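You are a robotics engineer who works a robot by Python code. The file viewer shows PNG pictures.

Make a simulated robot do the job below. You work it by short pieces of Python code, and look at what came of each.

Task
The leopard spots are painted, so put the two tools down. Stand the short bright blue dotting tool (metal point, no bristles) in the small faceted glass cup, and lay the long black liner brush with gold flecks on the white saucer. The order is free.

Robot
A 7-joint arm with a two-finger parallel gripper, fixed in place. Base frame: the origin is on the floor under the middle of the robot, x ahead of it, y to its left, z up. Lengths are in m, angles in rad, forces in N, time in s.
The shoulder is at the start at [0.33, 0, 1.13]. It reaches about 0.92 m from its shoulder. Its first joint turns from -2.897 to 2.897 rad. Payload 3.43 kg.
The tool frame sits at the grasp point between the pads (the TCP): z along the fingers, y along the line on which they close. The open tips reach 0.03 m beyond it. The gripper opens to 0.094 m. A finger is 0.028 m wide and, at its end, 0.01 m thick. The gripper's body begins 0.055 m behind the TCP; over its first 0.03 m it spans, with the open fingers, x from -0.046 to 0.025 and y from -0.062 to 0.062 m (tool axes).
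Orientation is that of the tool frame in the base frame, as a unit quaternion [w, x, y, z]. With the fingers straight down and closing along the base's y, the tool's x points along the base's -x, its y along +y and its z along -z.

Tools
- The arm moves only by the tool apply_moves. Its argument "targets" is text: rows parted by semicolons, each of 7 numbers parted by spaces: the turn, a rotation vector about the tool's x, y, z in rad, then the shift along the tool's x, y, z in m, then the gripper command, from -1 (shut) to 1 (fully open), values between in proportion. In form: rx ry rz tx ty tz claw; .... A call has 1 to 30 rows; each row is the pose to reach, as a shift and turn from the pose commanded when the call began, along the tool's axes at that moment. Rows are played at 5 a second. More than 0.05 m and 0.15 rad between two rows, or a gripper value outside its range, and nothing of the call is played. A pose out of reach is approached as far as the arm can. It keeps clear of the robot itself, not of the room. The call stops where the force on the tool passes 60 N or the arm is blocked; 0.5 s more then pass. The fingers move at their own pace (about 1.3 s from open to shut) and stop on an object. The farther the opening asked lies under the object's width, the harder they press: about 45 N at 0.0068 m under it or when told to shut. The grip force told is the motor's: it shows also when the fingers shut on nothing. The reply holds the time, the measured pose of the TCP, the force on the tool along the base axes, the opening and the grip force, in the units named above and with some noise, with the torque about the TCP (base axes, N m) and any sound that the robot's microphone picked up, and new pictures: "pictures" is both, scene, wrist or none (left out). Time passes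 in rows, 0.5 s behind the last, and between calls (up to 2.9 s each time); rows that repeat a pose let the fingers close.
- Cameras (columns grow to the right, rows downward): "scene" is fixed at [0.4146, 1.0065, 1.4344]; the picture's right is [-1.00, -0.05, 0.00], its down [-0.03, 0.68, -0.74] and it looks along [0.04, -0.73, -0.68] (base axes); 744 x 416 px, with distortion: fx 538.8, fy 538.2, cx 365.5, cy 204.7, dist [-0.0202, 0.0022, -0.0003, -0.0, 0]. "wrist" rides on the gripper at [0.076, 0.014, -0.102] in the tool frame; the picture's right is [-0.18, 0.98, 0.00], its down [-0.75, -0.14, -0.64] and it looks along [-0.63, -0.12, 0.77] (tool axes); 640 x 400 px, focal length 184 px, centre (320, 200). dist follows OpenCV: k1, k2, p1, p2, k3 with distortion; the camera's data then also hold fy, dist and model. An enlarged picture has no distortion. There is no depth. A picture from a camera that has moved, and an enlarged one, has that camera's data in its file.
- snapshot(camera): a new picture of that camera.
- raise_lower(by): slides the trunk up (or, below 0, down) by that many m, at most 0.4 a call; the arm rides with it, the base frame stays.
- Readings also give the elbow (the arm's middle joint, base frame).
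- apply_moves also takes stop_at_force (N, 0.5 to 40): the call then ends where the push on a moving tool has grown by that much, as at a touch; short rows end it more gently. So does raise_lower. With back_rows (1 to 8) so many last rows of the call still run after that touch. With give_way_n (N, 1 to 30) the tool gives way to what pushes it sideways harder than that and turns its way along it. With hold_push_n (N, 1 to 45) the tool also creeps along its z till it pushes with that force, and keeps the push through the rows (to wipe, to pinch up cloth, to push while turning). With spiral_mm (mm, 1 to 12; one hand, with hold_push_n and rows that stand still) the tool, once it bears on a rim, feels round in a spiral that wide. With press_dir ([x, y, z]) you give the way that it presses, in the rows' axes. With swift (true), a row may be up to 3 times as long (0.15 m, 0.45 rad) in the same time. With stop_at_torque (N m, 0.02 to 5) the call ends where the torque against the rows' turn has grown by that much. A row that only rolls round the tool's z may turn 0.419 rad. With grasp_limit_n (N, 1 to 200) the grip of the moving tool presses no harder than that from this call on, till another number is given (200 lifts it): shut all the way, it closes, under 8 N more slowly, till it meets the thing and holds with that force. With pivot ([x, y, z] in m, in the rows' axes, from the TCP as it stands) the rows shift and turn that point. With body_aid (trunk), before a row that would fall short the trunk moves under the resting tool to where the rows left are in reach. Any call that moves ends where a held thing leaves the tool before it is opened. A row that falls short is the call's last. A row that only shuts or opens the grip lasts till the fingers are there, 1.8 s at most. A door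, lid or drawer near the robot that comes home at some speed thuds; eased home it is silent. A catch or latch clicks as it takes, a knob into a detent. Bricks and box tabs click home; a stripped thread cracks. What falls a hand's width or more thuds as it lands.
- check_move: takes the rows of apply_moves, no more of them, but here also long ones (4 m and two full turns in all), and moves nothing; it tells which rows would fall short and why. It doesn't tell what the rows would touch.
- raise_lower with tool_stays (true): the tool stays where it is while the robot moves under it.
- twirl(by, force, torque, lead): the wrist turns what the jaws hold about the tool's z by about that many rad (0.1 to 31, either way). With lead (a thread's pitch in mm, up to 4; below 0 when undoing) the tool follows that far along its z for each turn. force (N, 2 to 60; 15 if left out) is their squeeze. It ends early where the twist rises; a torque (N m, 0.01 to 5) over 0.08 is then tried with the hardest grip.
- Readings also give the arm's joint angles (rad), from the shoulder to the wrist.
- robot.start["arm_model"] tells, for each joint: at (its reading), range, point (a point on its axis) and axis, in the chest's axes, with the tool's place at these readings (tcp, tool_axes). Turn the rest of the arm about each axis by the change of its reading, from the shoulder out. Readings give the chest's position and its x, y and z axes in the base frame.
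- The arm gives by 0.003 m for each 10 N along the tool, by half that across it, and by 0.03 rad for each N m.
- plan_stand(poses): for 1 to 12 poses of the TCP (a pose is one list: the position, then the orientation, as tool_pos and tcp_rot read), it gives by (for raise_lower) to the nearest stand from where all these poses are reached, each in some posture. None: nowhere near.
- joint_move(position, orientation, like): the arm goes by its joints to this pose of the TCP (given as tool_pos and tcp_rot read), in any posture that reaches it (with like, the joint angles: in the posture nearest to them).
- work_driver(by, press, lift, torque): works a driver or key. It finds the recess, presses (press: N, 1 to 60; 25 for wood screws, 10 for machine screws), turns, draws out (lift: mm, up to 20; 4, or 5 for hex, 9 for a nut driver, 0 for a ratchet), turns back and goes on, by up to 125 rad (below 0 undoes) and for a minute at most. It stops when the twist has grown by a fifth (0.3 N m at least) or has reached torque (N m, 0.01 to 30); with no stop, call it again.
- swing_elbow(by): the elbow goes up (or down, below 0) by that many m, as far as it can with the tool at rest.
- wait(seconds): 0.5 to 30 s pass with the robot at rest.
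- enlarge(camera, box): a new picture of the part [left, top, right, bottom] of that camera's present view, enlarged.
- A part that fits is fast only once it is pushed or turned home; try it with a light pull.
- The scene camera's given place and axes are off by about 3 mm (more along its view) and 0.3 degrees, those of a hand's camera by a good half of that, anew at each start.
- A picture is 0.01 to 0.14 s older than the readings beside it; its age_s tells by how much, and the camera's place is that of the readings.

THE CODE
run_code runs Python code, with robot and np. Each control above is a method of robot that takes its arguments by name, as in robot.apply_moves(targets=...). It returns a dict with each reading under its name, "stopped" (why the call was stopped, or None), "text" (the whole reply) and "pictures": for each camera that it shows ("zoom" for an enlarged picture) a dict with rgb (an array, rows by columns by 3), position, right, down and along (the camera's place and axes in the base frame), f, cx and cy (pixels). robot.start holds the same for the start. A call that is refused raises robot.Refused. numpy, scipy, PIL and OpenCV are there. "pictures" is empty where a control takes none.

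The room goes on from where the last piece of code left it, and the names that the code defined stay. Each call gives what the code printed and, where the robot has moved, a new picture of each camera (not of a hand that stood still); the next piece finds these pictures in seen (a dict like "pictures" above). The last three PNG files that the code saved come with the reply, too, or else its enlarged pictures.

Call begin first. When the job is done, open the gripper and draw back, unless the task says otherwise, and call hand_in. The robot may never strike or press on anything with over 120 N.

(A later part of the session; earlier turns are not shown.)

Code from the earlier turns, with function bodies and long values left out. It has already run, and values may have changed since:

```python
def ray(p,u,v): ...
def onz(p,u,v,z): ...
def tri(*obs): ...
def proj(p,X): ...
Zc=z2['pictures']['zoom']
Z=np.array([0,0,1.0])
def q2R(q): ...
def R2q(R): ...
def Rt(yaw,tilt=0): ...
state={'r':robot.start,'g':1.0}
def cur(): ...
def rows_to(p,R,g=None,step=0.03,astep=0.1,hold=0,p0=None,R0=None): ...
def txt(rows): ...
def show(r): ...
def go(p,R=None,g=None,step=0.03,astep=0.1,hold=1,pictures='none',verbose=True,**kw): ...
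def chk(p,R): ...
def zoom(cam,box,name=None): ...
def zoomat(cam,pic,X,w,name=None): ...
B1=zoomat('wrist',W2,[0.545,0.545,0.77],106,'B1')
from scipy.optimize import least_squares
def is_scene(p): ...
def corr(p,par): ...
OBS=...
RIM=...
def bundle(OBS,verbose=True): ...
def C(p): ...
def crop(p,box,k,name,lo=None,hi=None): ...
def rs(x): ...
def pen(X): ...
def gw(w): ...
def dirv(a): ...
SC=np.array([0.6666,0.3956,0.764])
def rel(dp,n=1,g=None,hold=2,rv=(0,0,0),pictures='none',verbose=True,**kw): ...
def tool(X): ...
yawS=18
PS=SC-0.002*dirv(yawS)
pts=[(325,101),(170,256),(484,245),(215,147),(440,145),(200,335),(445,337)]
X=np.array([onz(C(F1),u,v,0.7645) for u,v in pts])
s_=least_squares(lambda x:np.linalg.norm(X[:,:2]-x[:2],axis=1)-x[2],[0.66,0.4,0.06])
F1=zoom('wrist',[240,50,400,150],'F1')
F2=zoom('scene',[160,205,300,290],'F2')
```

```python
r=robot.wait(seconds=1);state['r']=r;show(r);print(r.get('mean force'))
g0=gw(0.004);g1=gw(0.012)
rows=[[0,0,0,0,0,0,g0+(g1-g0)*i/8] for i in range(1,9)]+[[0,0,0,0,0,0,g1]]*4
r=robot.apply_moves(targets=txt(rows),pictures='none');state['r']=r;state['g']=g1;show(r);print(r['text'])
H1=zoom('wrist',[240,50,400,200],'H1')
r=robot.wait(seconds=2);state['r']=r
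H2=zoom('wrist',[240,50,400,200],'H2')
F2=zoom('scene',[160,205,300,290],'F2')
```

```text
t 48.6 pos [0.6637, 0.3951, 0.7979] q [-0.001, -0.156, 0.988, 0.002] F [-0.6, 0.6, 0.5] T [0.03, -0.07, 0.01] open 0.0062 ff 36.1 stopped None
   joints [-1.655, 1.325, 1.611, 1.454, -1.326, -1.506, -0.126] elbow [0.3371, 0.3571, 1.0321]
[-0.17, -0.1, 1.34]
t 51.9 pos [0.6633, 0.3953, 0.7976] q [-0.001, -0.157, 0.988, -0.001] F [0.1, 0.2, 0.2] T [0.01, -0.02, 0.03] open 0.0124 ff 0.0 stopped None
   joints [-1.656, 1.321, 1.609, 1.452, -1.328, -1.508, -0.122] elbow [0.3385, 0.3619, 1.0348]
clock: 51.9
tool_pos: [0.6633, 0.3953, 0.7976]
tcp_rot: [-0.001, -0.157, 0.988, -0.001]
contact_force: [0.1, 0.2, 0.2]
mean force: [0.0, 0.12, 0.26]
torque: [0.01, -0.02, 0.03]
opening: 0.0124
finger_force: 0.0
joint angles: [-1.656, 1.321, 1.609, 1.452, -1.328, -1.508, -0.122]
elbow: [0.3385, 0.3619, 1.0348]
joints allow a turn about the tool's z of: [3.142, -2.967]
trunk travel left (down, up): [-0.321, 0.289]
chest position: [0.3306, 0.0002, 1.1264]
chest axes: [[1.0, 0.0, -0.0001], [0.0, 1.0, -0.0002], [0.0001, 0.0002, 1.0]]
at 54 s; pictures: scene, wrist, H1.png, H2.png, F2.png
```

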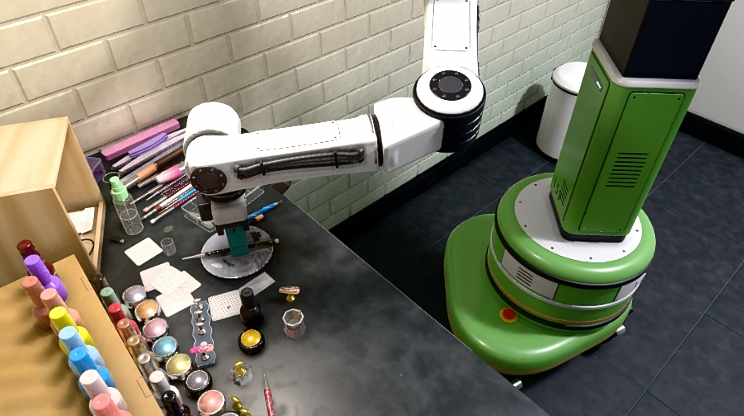

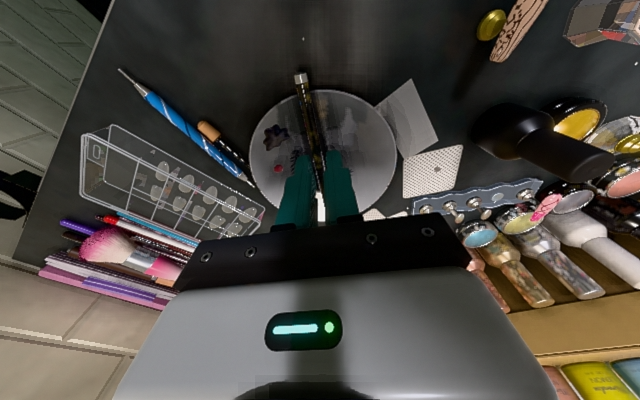

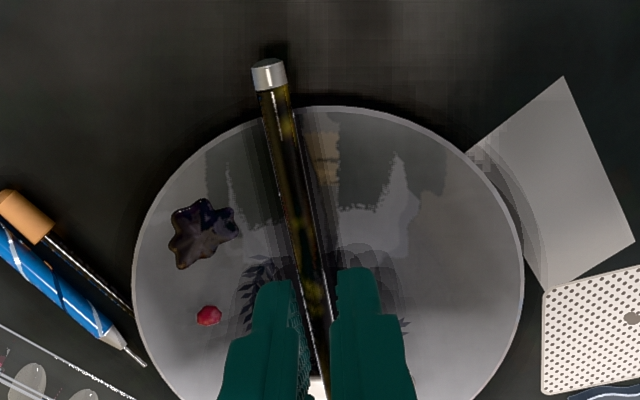

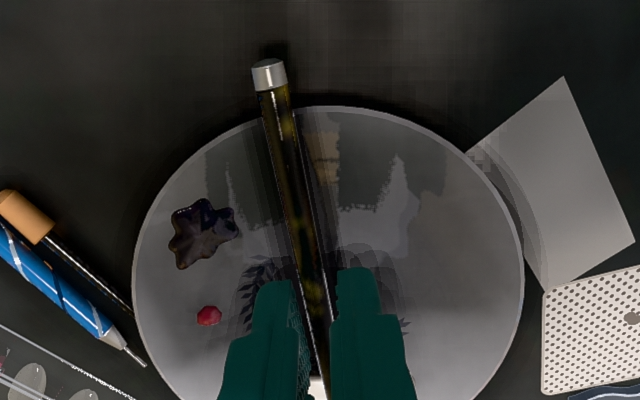

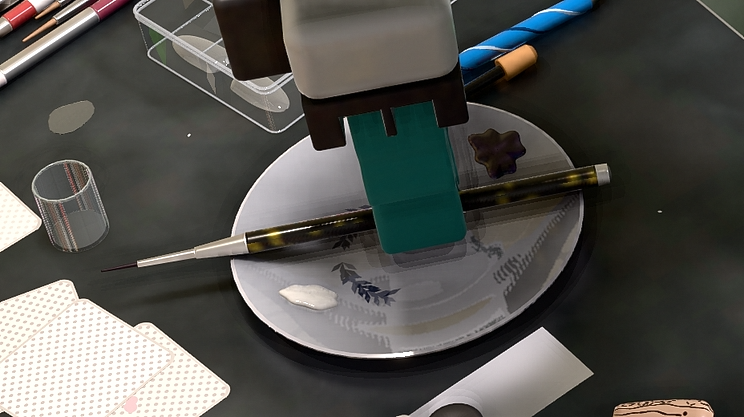

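```python
r=rel([0,0,0],1,g=gw(0.026),hold=3)
r=rel([0,0,0.03],5,hold=0)
r=rel([0,0,0.08],4,hold=2,pictures='both')
F2=zoom('scene',[160,190,300,290],'F2')
print('pick',robot.plan_stand(poses=[[0.63,0.27,0.782]+R2q(Rt(-137,-15))])['text'])
for yaw in (188,143,98,233):
    print(yaw,robot.plan_stand(poses=[list(np.array([0.5485,0.5394,0.85])+0.035*dirv(yaw))+R2q(Rt(yaw,32))])['text'])
chk([0.61,0.26,0.90],Rt(-137,-15))
```

```text
t 55.5 pos [0.6636, 0.3946, 0.7978] q [-0.001, -0.157, 0.988, -0.001] F [0.4, -0.2, -0.3] T [-0.03, -0.01, 0.0] open 0.026 ff 0.1 stopped None
   joints [-1.656, 1.321, 1.609, 1.454, -1.328, -1.508, -0.126] elbow [0.3385, 0.3619, 1.0348]
   mean [0.18, -0.38, 0.08]
t 56.8 pos [0.6647, 0.3959, 0.8268] q [-0.002, -0.157, 0.988, 0.0] F [0.0, -0.3, -0.7] T [0.04, 0.01, 0.05] open 0.026 ff 0.1 stopped None
   joints [-1.658, 1.356, 1.571, 1.477, -1.358, -1.553, -0.136] elbow [0.3359, 0.3646, 1.0468]
   mean None
t 58.2 pos [0.6652, 0.3967, 0.9075] q [-0.001, -0.156, 0.988, -0.001] F [1.4, 0.1, -1.0] T [0.0, -0.01, 0.02] open 0.026 ff 0.1 stopped None
   joints [-1.653, 1.466, 1.48, 1.499, -1.461, -1.656, -0.152] elbow [0.3388, 0.3689, 1.0888]
   mean [0.04, -0.11, 0.48]
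pick by: 0.0
188 by: -0.1
143 by: 0.0
98 by: 0.0
233 by: -0.1
every row is in reach
at 58 s; pictures: scene, wrist, F2.png
```

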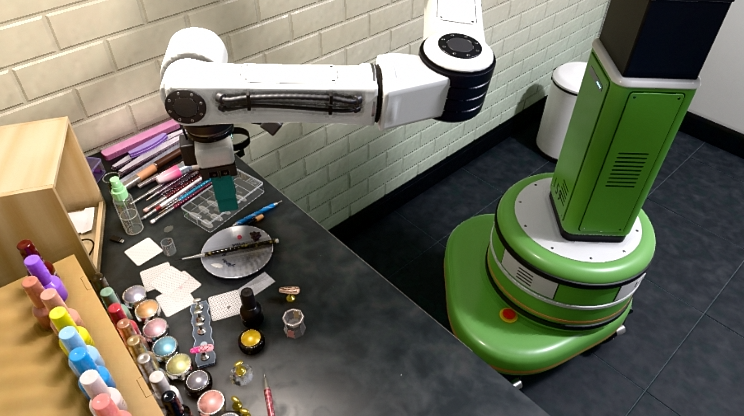

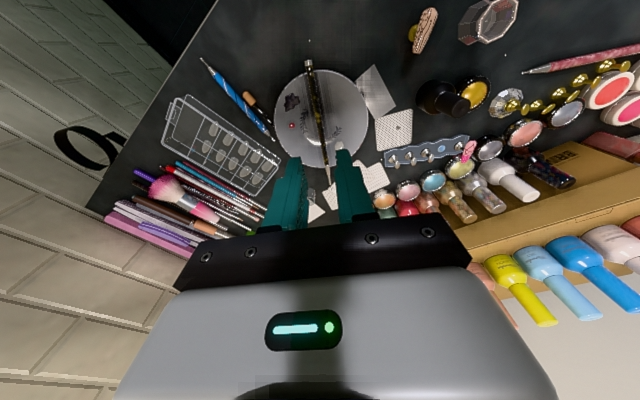

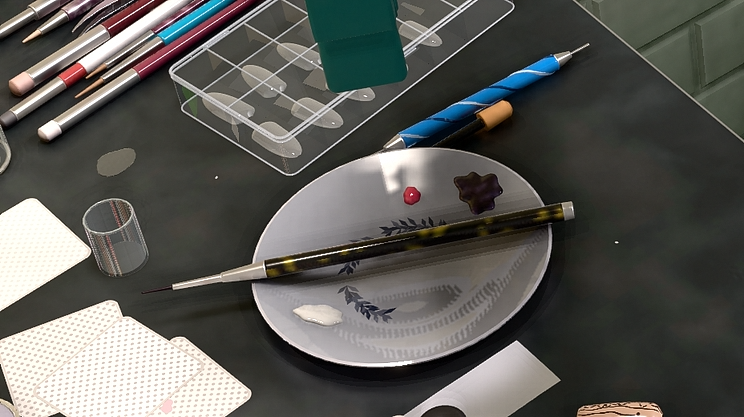

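```python
for yaw in (188,143,98):
  for t in (15,22,27,32):
    print(yaw,t,robot.plan_stand(poses=[list(np.array([0.5485,0.5394,z])+0.035*dirv(yaw))+R2q(Rt(yaw,t)) for z in (0.845,0.89)])['text'])
r=go([0.61,0.28,0.92],Rt(-50),astep=0.12)
r=go([0.61,0.26,0.90],Rt(-137,-10),astep=0.12)
r=go([0.62,0.259,0.84],Rt(-137,-18),step=0.015,hold=3,pictures='both')
W8=r['pictures']['wrist']
J1=zoomat('wrist',W8,[0.655,0.295,0.754],260,'J1')
J2=zoom('scene',[215,160,320,240],'J2')
```

```text
188 15 by: 0.0
188 22 by: 0.0
188 27 by: -0.1
188 32 by: -0.1
143 15 by: 0.0
143 22 by: 0.0
143 27 by: 0.0
143 32 by: 0.0
98 15 by: 0.0
98 22 by: 0.0
98 27 by: 0.0
98 32 by: 0.0
t 60.8 pos [0.6088, 0.2785, 0.9203] q [-0.003, 0.424, 0.906, 0.001] F [-0.2, -0.3, -0.1] T [0.0, 0.0, -0.03] open 0.026 ff 0.1 stopped None
   joints [-1.77, 1.503, 1.503, 1.977, -1.531, -1.665, 0.672] elbow [0.2973, 0.3689, 1.0963]
t 63.8 pos [0.6097, 0.2618, 0.9] q [-0.03, 0.926, 0.367, 0.082] F [-0.9, -0.4, -0.4] T [-0.04, 0.01, 0.02] open 0.026 ff 0.1 stopped None
   joints [-1.801, 1.515, 1.585, 2.135, -1.363, -1.506, 2.049] elbow [0.2821, 0.368, 1.1101]
t 65.5 pos [0.6213, 0.2555, 0.8402] q [-0.056, 0.918, 0.364, 0.146] F [-0.6, 0.2, 0.1] T [-0.02, -0.03, 0.0] open 0.026 ff 0.1 stopped None
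   joints [-1.805, 1.424, 1.705, 2.194, -1.086, -1.421, 1.963] elbow [0.279, 0.3638, 1.0693]
at 66 s; pictures: scene, wrist, J1.png, J2.png
```

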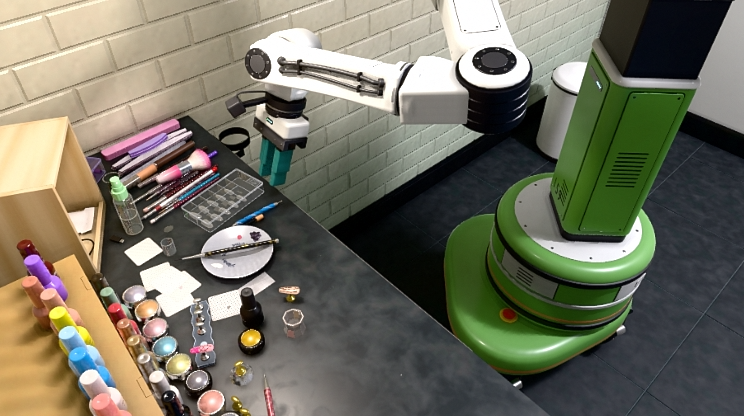

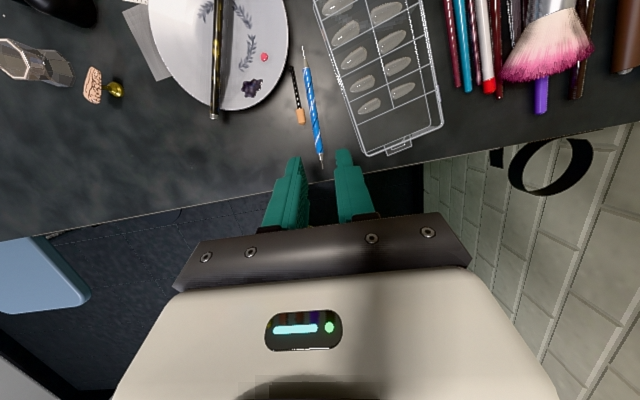

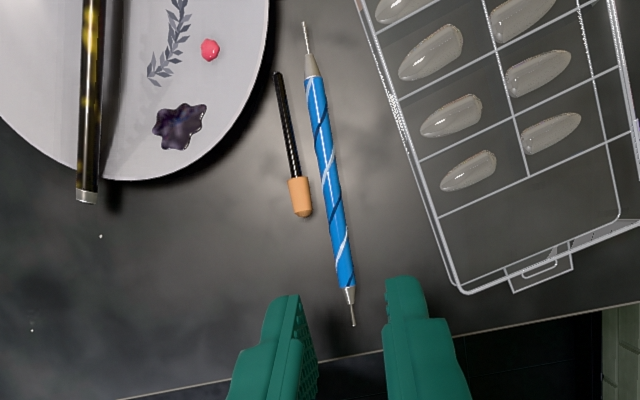

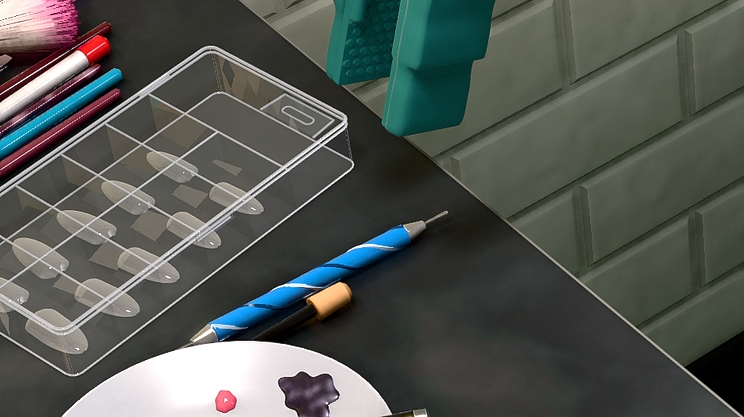

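```python
OBS['bl_tipF'].append((J1,304,22));OBS['bl_colF'].append((J1,313,78));OBS['bl_colN'].append((J1,347,287));OBS['bl_tipN'].append((J1,354,326));OBS['spb'].append((J1,101,236))
PAR,PX=bundle(OBS)
tN=onz(C(J1),354,326,0.7538);tF=onz(C(J1),304,22,0.7538);print(tN,tF)
v=tF-tN;yb=np.degrees(np.arctan2(v[1],v[0]));dB=dirv(yb);nB=np.cross(Z,dB);print(yb,np.linalg.norm(v))
GP=tN+0.0235*dB;RP=Rt(yb-180,-18)
r=go([GP[0],GP[1],0.81],RP,g=gw(0.022),step=0.01,hold=3)
r=go([GP[0],GP[1],0.797],RP,step=0.004,hold=3,pictures='both')
W9=r['pictures']['wrist']
K1=zoom('wrist',[200,30,440,180],'K1')
K2=zoom('scene',[215,160,320,240],'K2')
print(GP)
```

```text
par [-0.002   0.0012 -0.0001  0.0024  0.0026 -0.0023 -0.0017 -0.0017 -0.0052
  0.0062 -0.0023  0.0041] cost 19.67215704262501
bl_tipN [0.6165 0.2544 0.7551] [0.0003, 0.0002, 0.0002, 0.0003]
bl_colN [0.6295 0.267  0.7551] [0.0006, 0.0002, 0.0004, 0.0002, 0.0001]
bl_colF [0.6879 0.3213 0.7562] [0.0007, 0.0004, 0.0005, 0.0004, 0.0004]
bl_tipF [0.7014 0.3334 0.7549] [0.0003, 0.0003, 0.0001, 0.0001]
spb [0.5856 0.3729 0.7504] [0.0002, 0.0002, 0.0001, 0.0004]
spc [0.5687 0.5911 0.7508] [0.0001, 0.0001, 0.0001]
red [0.6749 0.3576 0.7588] [0.0003, 0.0002, 0.0005, 0.0009, 0.0005]
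spa [0.3889 0.6081 0.7502] [0.0011, 0.0005, 0.001]
br_fs [0.4052 0.591  0.7572] [0.0002, 0.0002, 0.0003]
br_fe [0.425  0.6211 0.755 ] [0.0005, 0.0001, 0.0004]
br_cap [0.3381 0.4909 0.7571] [0.0001, 0.0001]
br_tip [0.4316 0.631  0.7547] [0.0002, 0.0002]
rim0 [0.5411 0.528  0.7827] [0.0005, 0.0006, 0.0002, 0.0002]
rim1 [0.5352 0.5376 0.7828] [0.0002, 0.0002, 0.0001, 0.0001]
rim2 [0.5379 0.5483 0.7826] [0.0003, 0.0002, 0.0001, 0.0001]
rim3 [0.5476 0.5543 0.7827] [0.0002, 0.0002, 0.0003, 0.0002]
rim4 [0.5588 0.5518 0.7825] [0.0002, 0.0001, 0.0004, 0.0004]
rim5 [0.5647 0.542  0.7826] [0.0005, 0.0005, 0.0002, 0.0001]
rim6 [0.5619 0.531  0.783 ] [0.0002, 0.0003, 0.0002, 0.0001]
rim7 [0.552  0.525  0.7823] [0.0001, 0.0002, 0.0003, 0.0002]
[0.6161 0.2545 0.7538] [0.7018 0.3337 0.7538]
42.73964235660455 0.11667083415053899
t 67.4 pos [0.6323, 0.2734, 0.8115] q [-0.058, 0.92, 0.358, 0.146] F [0.5, 0.5, -0.1] T [-0.01, -0.01, -0.01] open 0.0231 ff 0.1 stopped None
   joints [-1.792, 1.388, 1.759, 2.107, -1.031, -1.365, 2.019] elbow [0.2888, 0.3633, 1.0543]
t 69.7 pos [0.6338, 0.269, 0.7957] q [-0.058, 0.921, 0.358, 0.145] F [0.0, 0.7, 0.2] T [-0.02, -0.01, 0.0] open 0.0217 ff 0.1 stopped None
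   joints [-1.784, 1.365, 1.787, 2.096, -0.998, -1.353, 2.009] elbow [0.2866, 0.3612, 1.0473]
[0.6334 0.2705 0.7538]
at 70 s; pictures: scene, wrist, K1.png, K2.png
```

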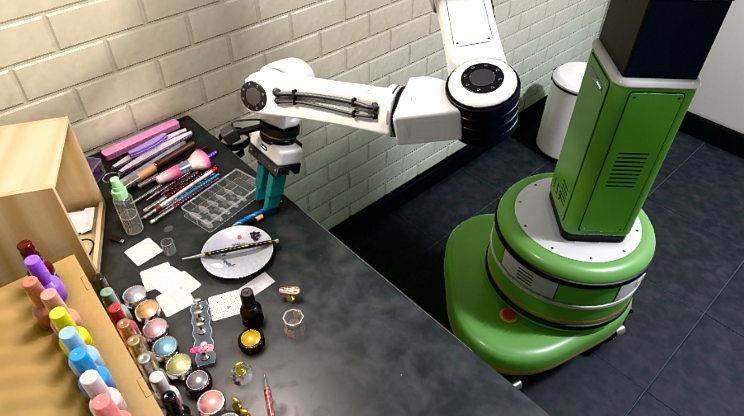

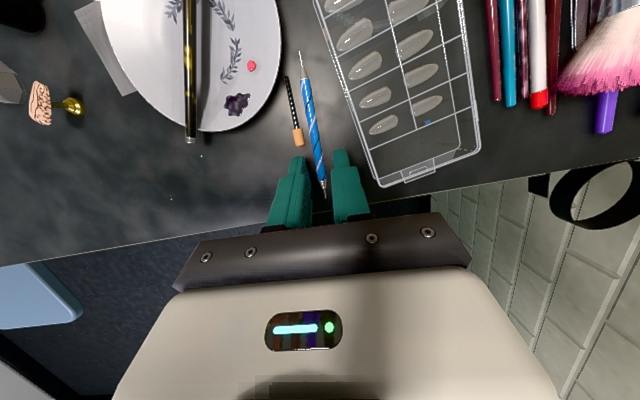

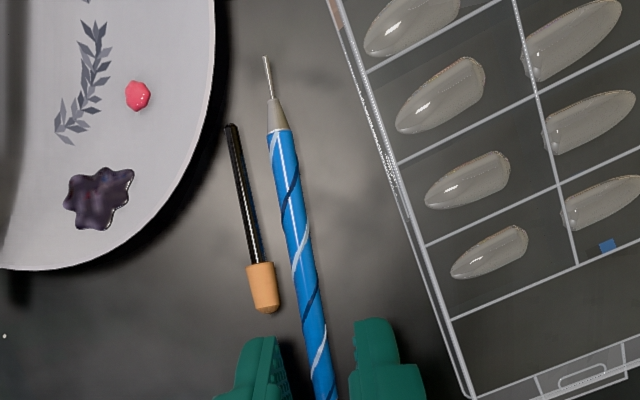

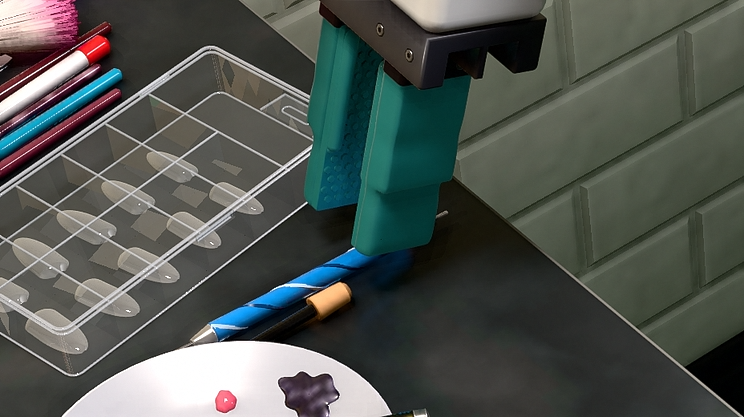

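```python
print(tool(onz(C(K1),265,56,0.7538)),tool(onz(C(K1),325,398,0.7538)),'sponge',tool(onz(C(K1),269,313,0.754)))
p,R=cur();e=GP-p;e[2]=-0.007;print(e)
r=rel(e,3,hold=3)
r=rel([0,0,-0.010],18,hold=0,stop_at_force=2.5,pictures='wrist')
K1=zoom('wrist',[200,30,440,180],'K1')
K2=zoom('scene',[215,160,320,240],'K2')
```

```text
[ 0.0763 -0.0031  0.0688] [-0.0163 -0.0029  0.0388] sponge [ 0.0132 -0.0161  0.0482]
[-0.0004  0.0015 -0.007 ]
t 71.0 pos [0.6321, 0.2701, 0.7894] q [-0.058, 0.921, 0.358, 0.145] F [0.7, 0.0, -0.1] T [0.02, 0.0, 0.0] open 0.0225 ff 0.1 stopped None
   joints [-1.787, 1.356, 1.801, 2.087, -0.984, -1.342, 2.014] elbow [0.2869, 0.3596, 1.0409]
   mean [-0.06, 0.26, -0.28]
t 74.2 pos [0.6328, 0.2703, 0.7825] q [-0.058, 0.921, 0.358, 0.145] F [-0.6, 0.1, 0.6] T [-0.02, -0.01, -0.01] open 0.0225 ff 0.0 stopped stopped in row 13: the force on the tool changed by as much as was asked; the commanded pose now lies on the row's line, as far along as the tool got
   joints [-1.785, 1.349, 1.81, 2.082, -0.974, -1.337, 2.012] elbow [0.2887, 0.3601, 1.0378]
   mean None
at 74 s; pictures: scene, wrist, K1.png, K2.png
```

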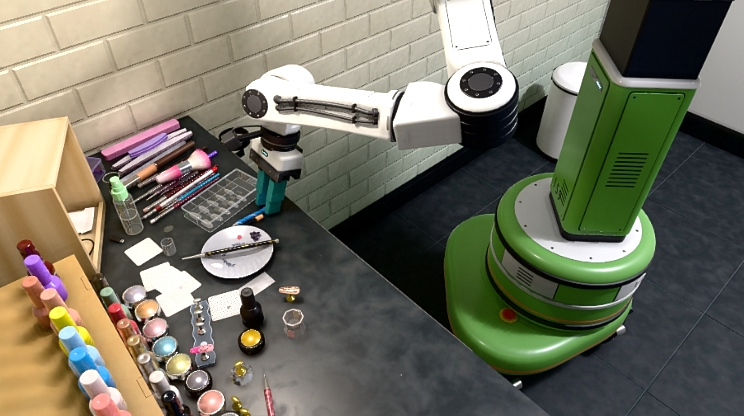

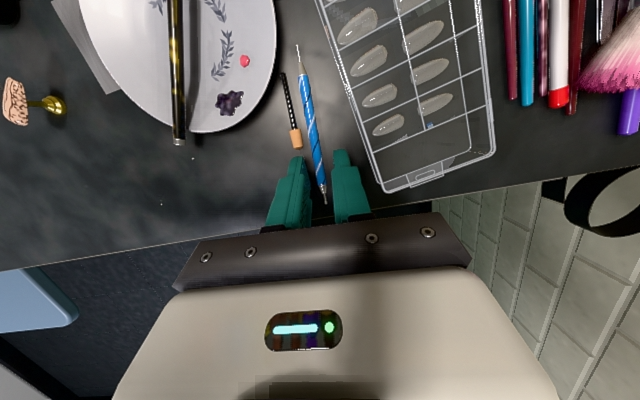

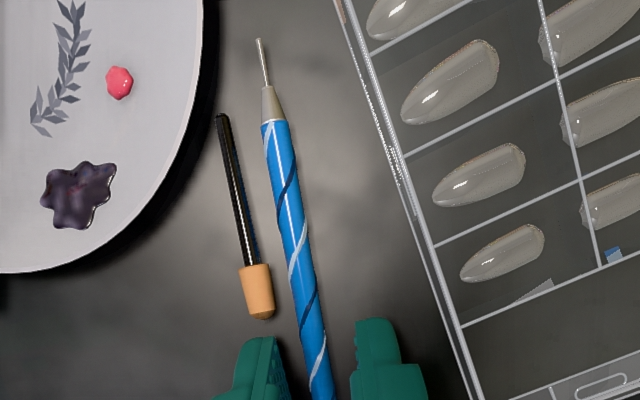

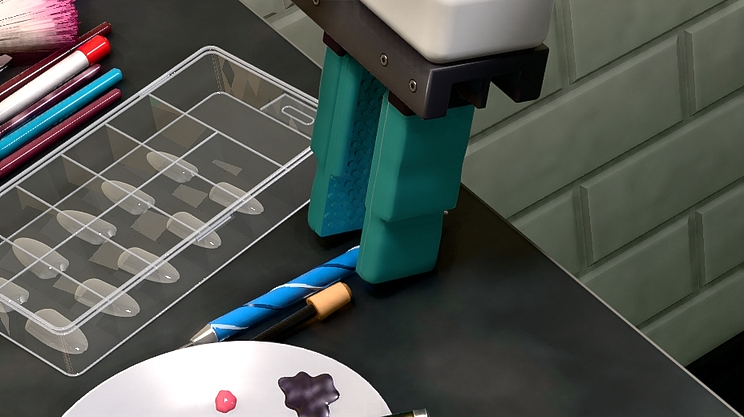

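```python
r=robot.wait(seconds=1);state['r']=r;show(r);print(r.get('mean force'))
print(tool(onz(C(K1),258,39,0.7538)),tool(onz(C(K1),323,398,0.7538)))
r=rel([0,0,0.0005],1,hold=3)
g0=state['g'];g1=gw(0.010)
r=rel([0,0,0],1,g=g1,hold=2)
r=rel([0,0,0],1,g=-1,hold=5,grasp_limit_n=20,pictures='wrist')
K1=zoom('wrist',[200,30,440,180],'K1')
K2=zoom('scene',[215,160,320,240],'K2')
```

```text
t 75.2 pos [0.6328, 0.2703, 0.7825] q [-0.058, 0.921, 0.358, 0.145] F [-0.4, 0.5, 2.2] T [-0.01, 0.01, 0.01] open 0.0225 ff 0.1 stopped None
   joints [-1.784, 1.349, 1.81, 2.082, -0.974, -1.337, 2.012] elbow [0.2887, 0.3601, 1.0378]
[-0.4, -0.12, 1.03]
[ 0.0802 -0.0022  0.0562] [-0.009  -0.0018  0.0273]
t 76.0 pos [0.6332, 0.2702, 0.7833] q [-0.058, 0.921, 0.358, 0.145] F [-0.1, -0.7, -0.6] T [-0.01, -0.01, -0.01] open 0.0225 ff 0.1 stopped None
   joints [-1.784, 1.351, 1.808, 2.082, -0.974, -1.339, 2.012] elbow [0.2887, 0.3601, 1.0378]
   mean [0.03, -0.36, 0.21]
t 77.6 pos [0.6336, 0.2706, 0.7837] q [-0.058, 0.921, 0.358, 0.145] F [-0.2, -1.4, 0.3] T [0.0, -0.04, 0.0] open 0.0105 ff 0.0 stopped None
   joints [-1.784, 1.351, 1.808, 2.08, -0.977, -1.339, 2.014] elbow [0.2895, 0.3587, 1.0411]
   mean [0.14, 0.08, 0.03]
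t 79.8 pos [0.6334, 0.2699, 0.7832] q [-0.058, 0.921, 0.358, 0.145] F [-0.2, -0.6, 2.3] T [-0.02, 0.0, -0.01] open 0.0062 ff 17.3 stopped None
   joints [-1.784, 1.351, 1.81, 2.082, -0.976, -1.339, 2.012] elbow [0.2895, 0.3586, 1.0402]
   mean [-0.12, -0.25, 0.87]
at 80 s; pictures: scene, wrist, K1.png, K2.png
```

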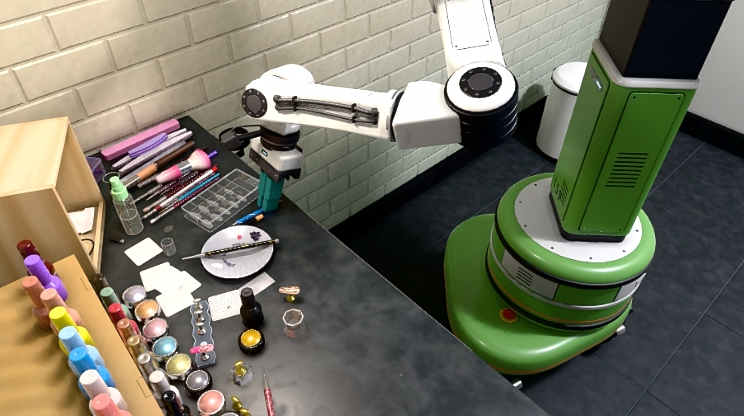

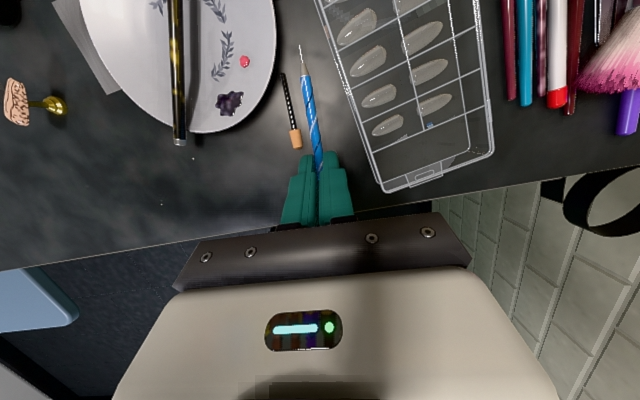

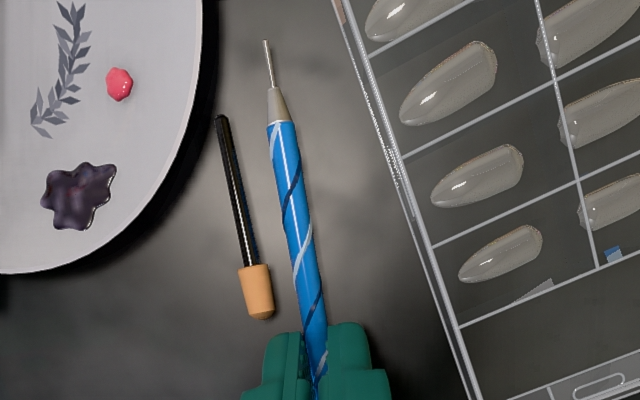

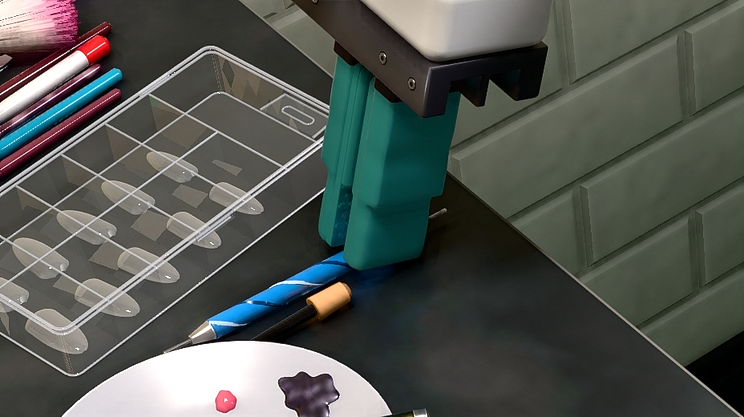

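```python
TIP0=tool(onz(C(K1),266,40,0.7538));print(TIP0, tool(tri((C(K1),266,40),(C(K2),165,352))[0]))
r=rel([0,0,0.012],6,hold=2)
L0=zoom('wrist',[200,30,440,180],'L0')
r=rel([0,0,0.04],5,hold=3,pictures='both')
L1=zoom('wrist',[200,30,440,180],'L1')
L2=zoom('scene',[205,140,320,230],'L2')
```

```text
[ 0.0796 -0.0003  0.0567] [0.0798 0.0001 0.054 ]
t 81.5 pos [0.6326, 0.2713, 0.7948] q [-0.058, 0.92, 0.359, 0.145] F [-0.9, -1.1, -0.5] T [-0.02, -0.01, 0.01] open 0.0062 ff 17.4 stopped None
   joints [-1.785, 1.367, 1.789, 2.096, -1.0, -1.351, 2.011] elbow [0.2897, 0.3596, 1.0436]
   mean [-0.05, -0.12, 0.0]
t 83.2 pos [0.633, 0.2702, 0.8346] q [-0.059, 0.92, 0.359, 0.145] F [0.2, -1.2, 1.3] T [-0.01, -0.02, -0.01] open 0.0062 ff 16.8 stopped None
   joints [-1.785, 1.424, 1.712, 2.131, -1.086, -1.395, 2.007] elbow [0.2876, 0.3683, 1.0692]
   mean [-0.32, -0.06, 0.08]
at 83 s; pictures: scene, wrist, L0.png, L1.png, L2.png
```

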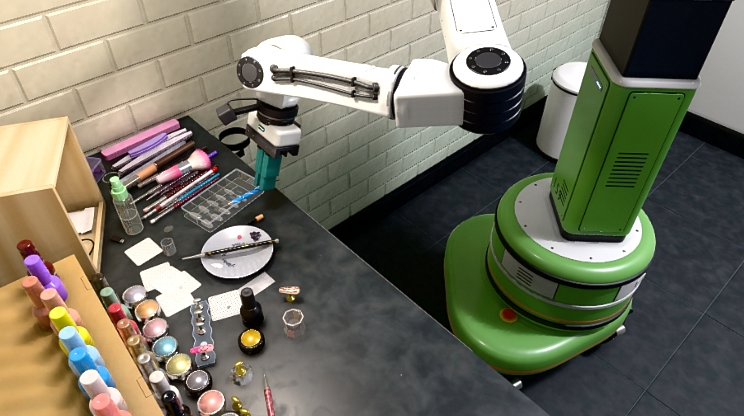

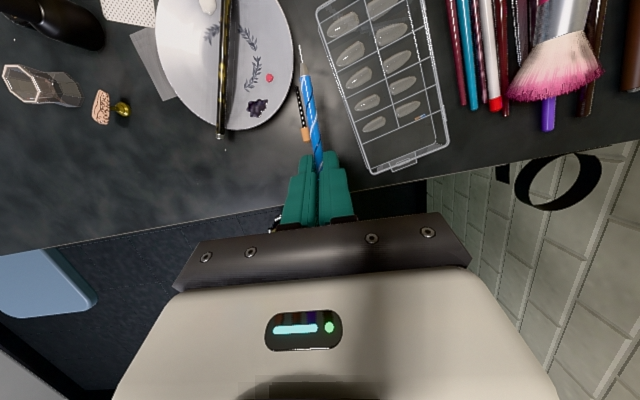

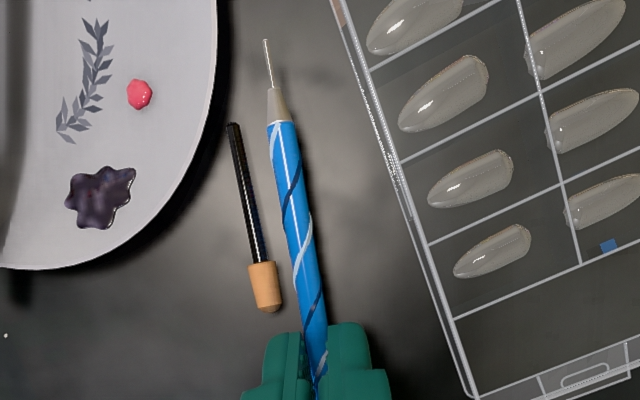

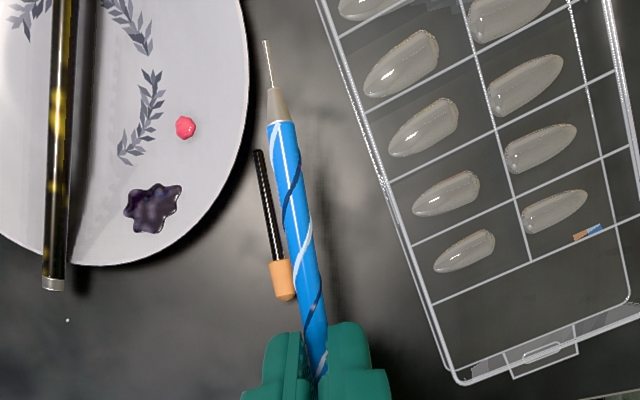

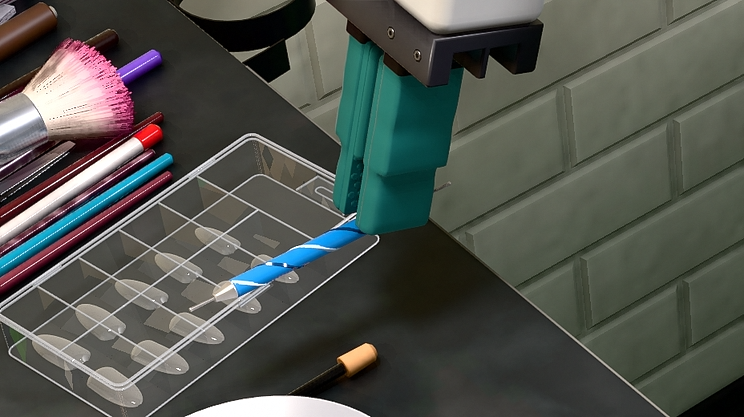

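```python
r=go([0.62,0.29,0.92],Rt(-137,-12),step=0.02,astep=0.08)
r=go([0.55,0.41,0.94],Rt(-50,0),step=0.02,astep=0.1)
r=go([0.50,0.50,0.94],Rt(45,0),step=0.02,astep=0.1)
r=robot.raise_lower(by=-0.1,tool_stays=True);state['r']=r;show(r)
r=go([0.50,0.52,0.94],Rt(135,5),step=0.02,astep=0.1,pictures='both')
chk([0.515,0.535,0.93],Rt(188,34))
chk([0.515,0.535,0.85],Rt(188,34))
```

```text
t 84.6 pos [0.6189, 0.2904, 0.9214] q [-0.034, 0.926, 0.364, 0.098] F [-0.2, 0.5, 0.3] T [0.04, -0.03, 0.02] open 0.0062 ff 17.2 stopped None
   joints [-1.822, 1.543, 1.543, 2.068, -1.389, -1.491, 2.142] elbow [0.2736, 0.3719, 1.1174]
t 88.3 pos [0.5488, 0.4105, 0.9397] q [-0.002, 0.42, 0.908, 0.002] F [0.3, 0.4, -1.4] T [0.0, 0.02, 0.0] open 0.0062 ff 17.1 stopped None
   joints [-1.955, 1.515, 1.484, 1.719, -1.524, -1.667, 1.108] elbow [0.2285, 0.3579, 1.1144]
t 92.3 pos [0.5024, 0.4996, 0.9395] q [0.0, -0.381, 0.925, -0.003] F [0.2, -1.2, 0.0] T [0.01, 0.05, 0.04] open 0.0062 ff 16.9 stopped None
   joints [-2.002, 1.508, 1.445, 1.456, -1.499, -1.688, -0.232] elbow [0.2105, 0.3547, 1.1095]
t 94.5 pos [0.5028, 0.5006, 0.9389] q [-0.001, -0.381, 0.925, -0.003] F [0.4, -0.9, 0.1] T [0.0, -0.01, -0.02] open 0.0062 ff 17.5 stopped None
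   joints [-1.979, 1.649, 1.344, 1.403, -1.618, -1.808, -0.222] elbow [0.2188, 0.3533, 1.0661]
t 98.1 pos [0.4992, 0.52, 0.9403] q [-0.016, 0.924, -0.379, -0.043] F [-1.3, 0.5, 0.3] T [0.01, -0.01, 0.03] open 0.0062 ff 17.0 stopped None
   joints [-1.962, 1.742, 1.452, 1.363, -1.625, -1.742, -1.77] elbow [0.2247, 0.3525, 1.0942]
would fall short: row 6, 7 (row 6: the arm would meet the robot's body; short by 0.003 m and 0.14 rad; another posture of the arm reaches the last pose; with body_aid the robot looks for a place from which the rows are in reach)
would fall short: row 6, 7 (row 6: the arm would meet the robot's body; short by 0.013 m and 0.14 rad; another posture of the arm reaches the last pose; with body_aid the robot looks for a place from which the rows are in reach)
at 98 s; pictures: scene, wrist
```

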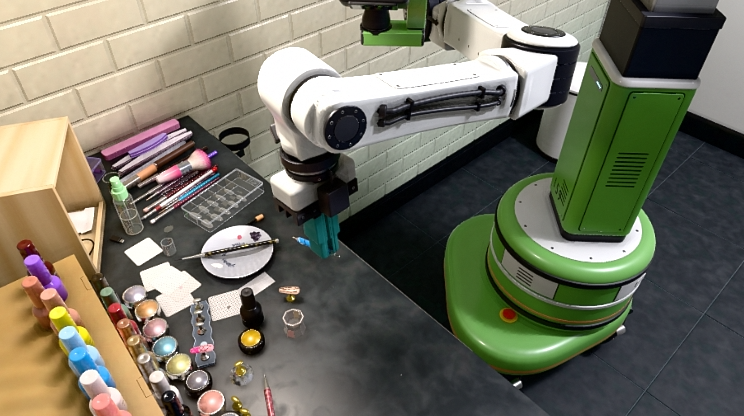

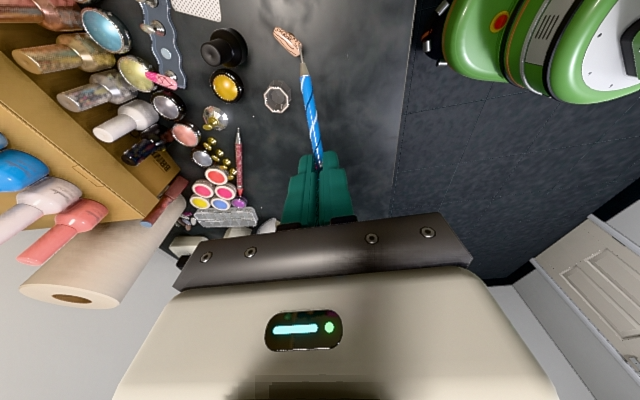

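```python
TIP=np.array([0.0797,0.0,0.0565])
rim=np.array([PX['rim%d'%k] for k in range(8)]);CUP=rim.mean(0);print(CUP,np.degrees(np.arctan2(rim[:,1]-CUP[1],rim[:,0]-CUP[0])).round(0))
def pose_for(tip,yaw,theta):
    R=Rt(yaw,72-theta); return np.array(tip)-R@TIP,R
for yaw in (143,188):
  for th in (30,38,46):
    for z in (0.83,0.768):
        print(yaw,th,z,end=' ');chk(*pose_for([CUP[0],CUP[1],z],yaw,th))
p,R=pose_for([CUP[0],CUP[1],0.84],143,36)
r=go(p,R,step=0.015,astep=0.06,hold=3)
p,R=pose_for([CUP[0],CUP[1],0.805],143,36)
r=go(p,R,step=0.008,astep=0.06,hold=3,pictures='both')
Wc=r['pictures']['wrist']
M1=zoom('wrist',[247,25,353,91],'M1')
M2=zoom('scene',[240,260,364,345],'M2')
```

```text
[0.5499 0.5398 0.7827] [-127. -172.  144.   99.   53.    9.  -36.  -82.]
143 30 0.83 would fall short: row 5 (row 5: the arm would meet the robot's body; short by 0.008 m and 0.105 rad; another posture of the arm reaches the last pose; with body_aid the robot looks for a place from which the rows are in reach)
143 30 0.768 every row is in reach
143 38 0.83 every row is in reach
143 38 0.768 every row is in reach
143 46 0.83 every row is in reach
143 46 0.768 every row is in reach
188 30 0.83 would fall short: row 5, 6, 7, 8 (row 5: the arm would meet the robot's body; short by 0.003 m and 0.07 rad; another posture of the arm reaches the last pose; with body_aid the robot looks for a place from which the rows are in reach)
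188 30 0.768 would fall short: row 5, 6, 7, 8 (row 5: the arm would meet the robot's body; short by 0.006 m and 0.07 rad; another posture of the arm reaches the last pose; with body_aid the robot looks for a place from which the rows are in reach)
188 38 0.83 would fall short: row 6, 7 (row 6: the arm would meet the robot's body; short by 0.004 m and 0.14 rad; another posture of the arm reaches the last pose; with body_aid the robot looks for a place from which the rows are in reach)
188 38 0.768 would fall short: row 6, 7 (row 6: the arm would meet the robot's body; short by 0.011 m and 0.14 rad; another posture of the arm reaches the last pose; with body_aid the robot looks for a place from which the rows are in reach)
188 46 0.83 every row is in reach
188 46 0.768 every row is in reach
t 100.7 pos [0.5265, 0.5581, 0.9323] q [-0.103, 0.901, -0.303, -0.294] F [-0.3, 1.1, 0.2] T [0.0, -0.02, 0.04] open 0.0062 ff 16.9 stopped None
   joints [-1.716, 1.854, 1.67, 1.288, -1.295, -1.827, -1.977] elbow [0.313, 0.3572, 1.1252]
t 102.4 pos [0.5236, 0.5582, 0.8981] q [-0.098, 0.901, -0.305, -0.291] F [0.5, -0.1, -0.4] T [0.04, 0.0, 0.01] open 0.0062 ff 16.5 stopped None
   joints [-1.717, 1.796, 1.686, 1.304, -1.26, -1.805, -2.004] elbow [0.3139, 0.3653, 1.1056]
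at 102 s; pictures: scene, wrist, M1.png, M2.png
```

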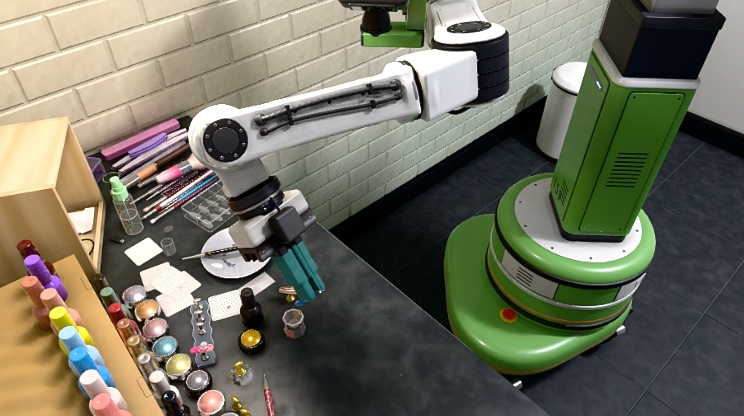

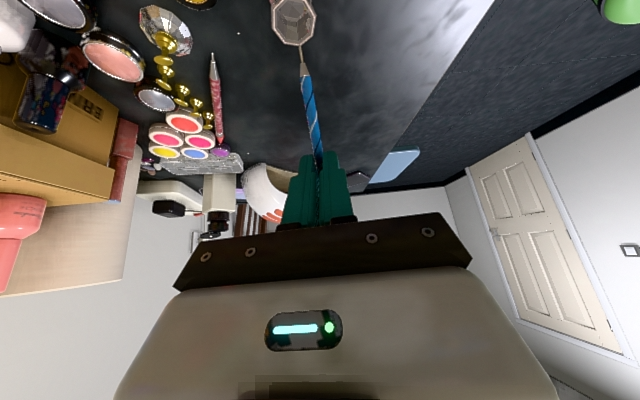

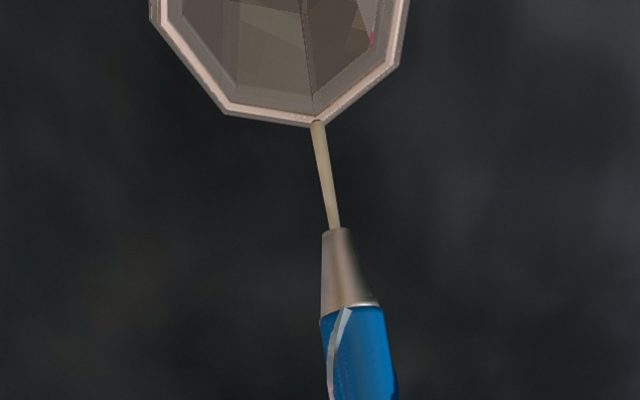

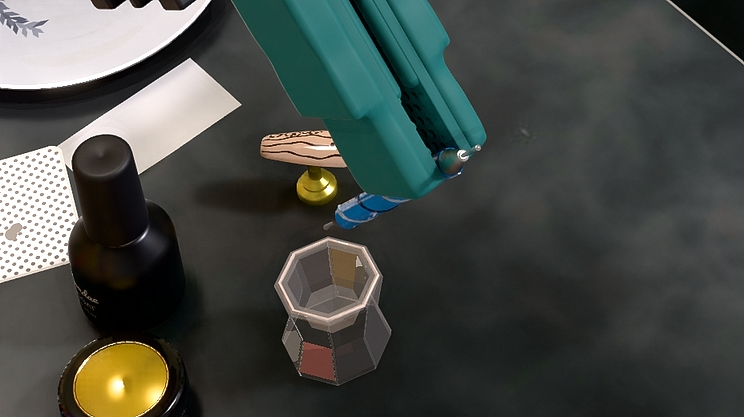

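```python
M3=zoom('wrist',[240,0,346,66],'M3')
tp,e=tri((C(M1),317,123),(C(M2),326,227));print(tp,e,'in tool',tool(tp))
p,R=cur();print('model tip',p+R@TIP, 'upper',proj(C(M2),p+R@(TIP-0.1167*np.array([np.cos(np.radians(18)),0,np.sin(np.radians(18))]))))
for k in range(8): print(k,proj(C(M1),rim[k]).round(0),proj(C(M3),rim[k]).round(0),proj(C(M2),rim[k]).round(0))
crop(M2,[250,190,430,400],4,'M2c')
```

```text
[0.5493 0.5381 0.8056] [0.0007, 0.0007] in tool [0.0806 0.0003 0.056 ]
model tip [0.5487 0.5389 0.8057] upper [475.3028 148.1695]
0 [419. -47.] [461. 103.] [363. 248.]
1 [401.  64.] [443. 214.] [377. 275.]
2 [329. 119.] [372. 269.] [364. 304.]
3 [239. 105.] [282. 255.] [328. 320.]
4 [172.  20.] [214. 170.] [292. 312.]
5 [ 172. -100.] [214.  50.] [278. 283.]
6 [ 253. -178.] [295. -28.] [293. 253.]
7 [ 362. -158.] [404.  -8.] [328. 240.]
at 102 s; pictures: M3.png, M2c.png
```

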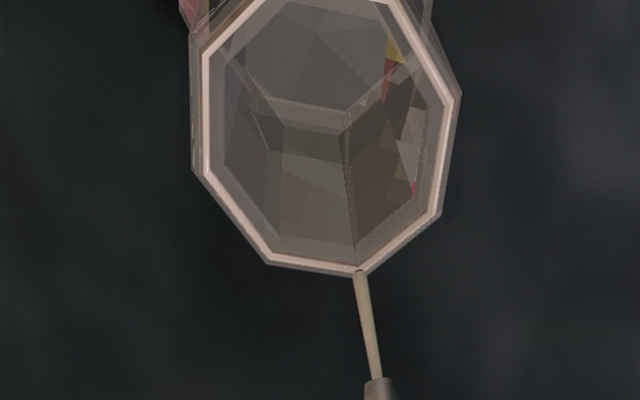

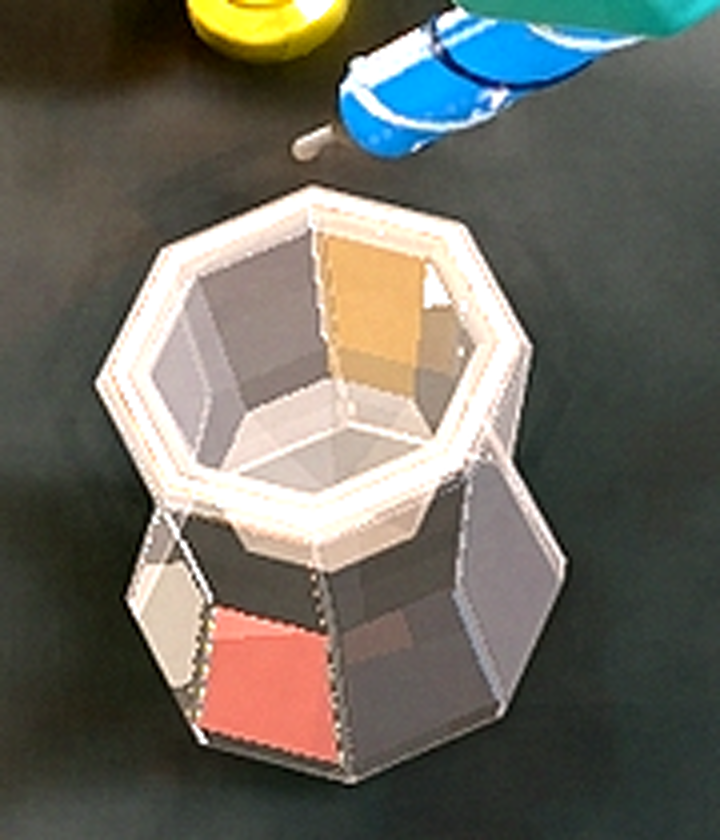

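```python
for k,uv in zip(range(6),[(454,96),(434,213),(358,271),(269,257),(206,169),(206,54)]):
    OBS['rim%d'%k].append((M3,*uv))
OBS['tipheld']=[(M1,317,123),(M2,326,227)]
PAR,PX=bundle(OBS,False);print(PAR)
rim=np.array([PX['rim%d'%k] for k in range(8)]);CUP=rim.mean(0);print('cup',CUP,'tip',PX['tipheld'],tool(PX['tipheld']),PX['spb'],PX['spc'],PX['bl_tipF'])
def cup_from(pic,pts,ks,z):
    X=np.array([onz(C(pic),u,v,z)-(rim[k]-CUP)*[1,1,0] for (u,v),k in zip(pts,ks)]); return X.mean(0),X.std(0)
print(cup_from(M3,[(454,96),(434,213),(358,271),(269,257),(206,169),(206,54)],range(6),CUP[2]))
print(cup_from(Zc,[RIM[1][1][(k+1)%8] for k in range(8)],range(8),CUP[2]))
print(onz(C(M1),317,123,PX['tipheld'][2]),onz(C(M2),326,227,PX['tipheld'][2]))
print('floor',tri((C(Zc),363.75,229.3),(C(B1),290.7,201)))
```

```text
[-0.0018  0.0011  0.0004  0.0029  0.0021 -0.0019 -0.0024 -0.0007 -0.0056
  0.0065 -0.0014  0.0048]
cup [0.5501 0.5402 0.782 ] tip [0.5491 0.5384 0.8051] [0.0806 0.0001 0.0565] [0.5856 0.3731 0.7497] [0.569  0.5916 0.75  ] [0.7015 0.3335 0.7542]
(array([0.5502, 0.5408, 0.782 ]), array([0.0002, 0.0003, 0.    ]))
(array([0.5499, 0.5404, 0.782 ]), array([0.0002, 0.0002, 0.    ]))
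[0.5495 0.5386 0.8051] [0.5488 0.5382 0.8051]
floor (array([0.5503, 0.5397, 0.7662]), [0.0001, 0.0001])
at 102 s; pictures: none, as the robot has not moved
```

```python
TIP=tool(PX['tipheld']);CUP=np.array([0.5501,0.5404,0.782]);dL=dirv(144);nL=np.cross(Z,dL)
def tipnow():
    p,R=cur(); return p+R@TIP
def cupf(X): e=np.array(X)-CUP; return np.array([e@dL,e@nL,X[2]]).round(4)
def tipto(a,b,z,step=0.002,**kw):
    e=CUP*[1,1,0]+a*dL+b*nL+z*Z-tipnow(); n=max(1,int(np.ceil(np.linalg.norm(e)/step)))
    r=rel(e,n,**kw); print('   tip in cup frame',cupf(tipnow())); return r
print(cupf(tipnow()))
r=tipto(-0.003,0,0.790,hold=3)
r=tipto(-0.004,0,0.777,step=0.0015,hold=3,pictures='wrist')
N1=zoom('wrist',[247,10,353,76],'N1')
N2=zoom('scene',[240,275,364,345],'N2')
```

```text
[-0.0004  0.0022  0.8051]
t 104.7 pos [0.5271, 0.5577, 0.8828] q [-0.098, 0.902, -0.304, -0.291] F [-0.6, -0.4, -1.0] T [0.02, -0.01, -0.01] open 0.0062 ff 17.1 stopped None
   joints [-1.714, 1.738, 1.642, 1.3, -1.192, -1.834, -2.0] elbow [0.3158, 0.3697, 1.0842]
   mean [-0.25, -0.15, 0.12]
   tip in cup frame [-0.0035  0.0004  0.7898]
t 107.2 pos [0.5275, 0.5583, 0.8692] q [-0.098, 0.902, -0.304, -0.291] F [0.3, 0.4, -0.6] T [0.02, -0.02, -0.04] open 0.0062 ff 16.7 stopped None
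   joints [-1.714, 1.703, 1.627, 1.306, -1.155, -1.841, -2.004] elbow [0.3163, 0.3697, 1.0714]
   mean [-0.11, -0.27, -0.17]
   tip in cup frame [-0.0035 -0.0004  0.7762]
at 107 s; pictures: scene, wrist, N1.png, N2.png
```

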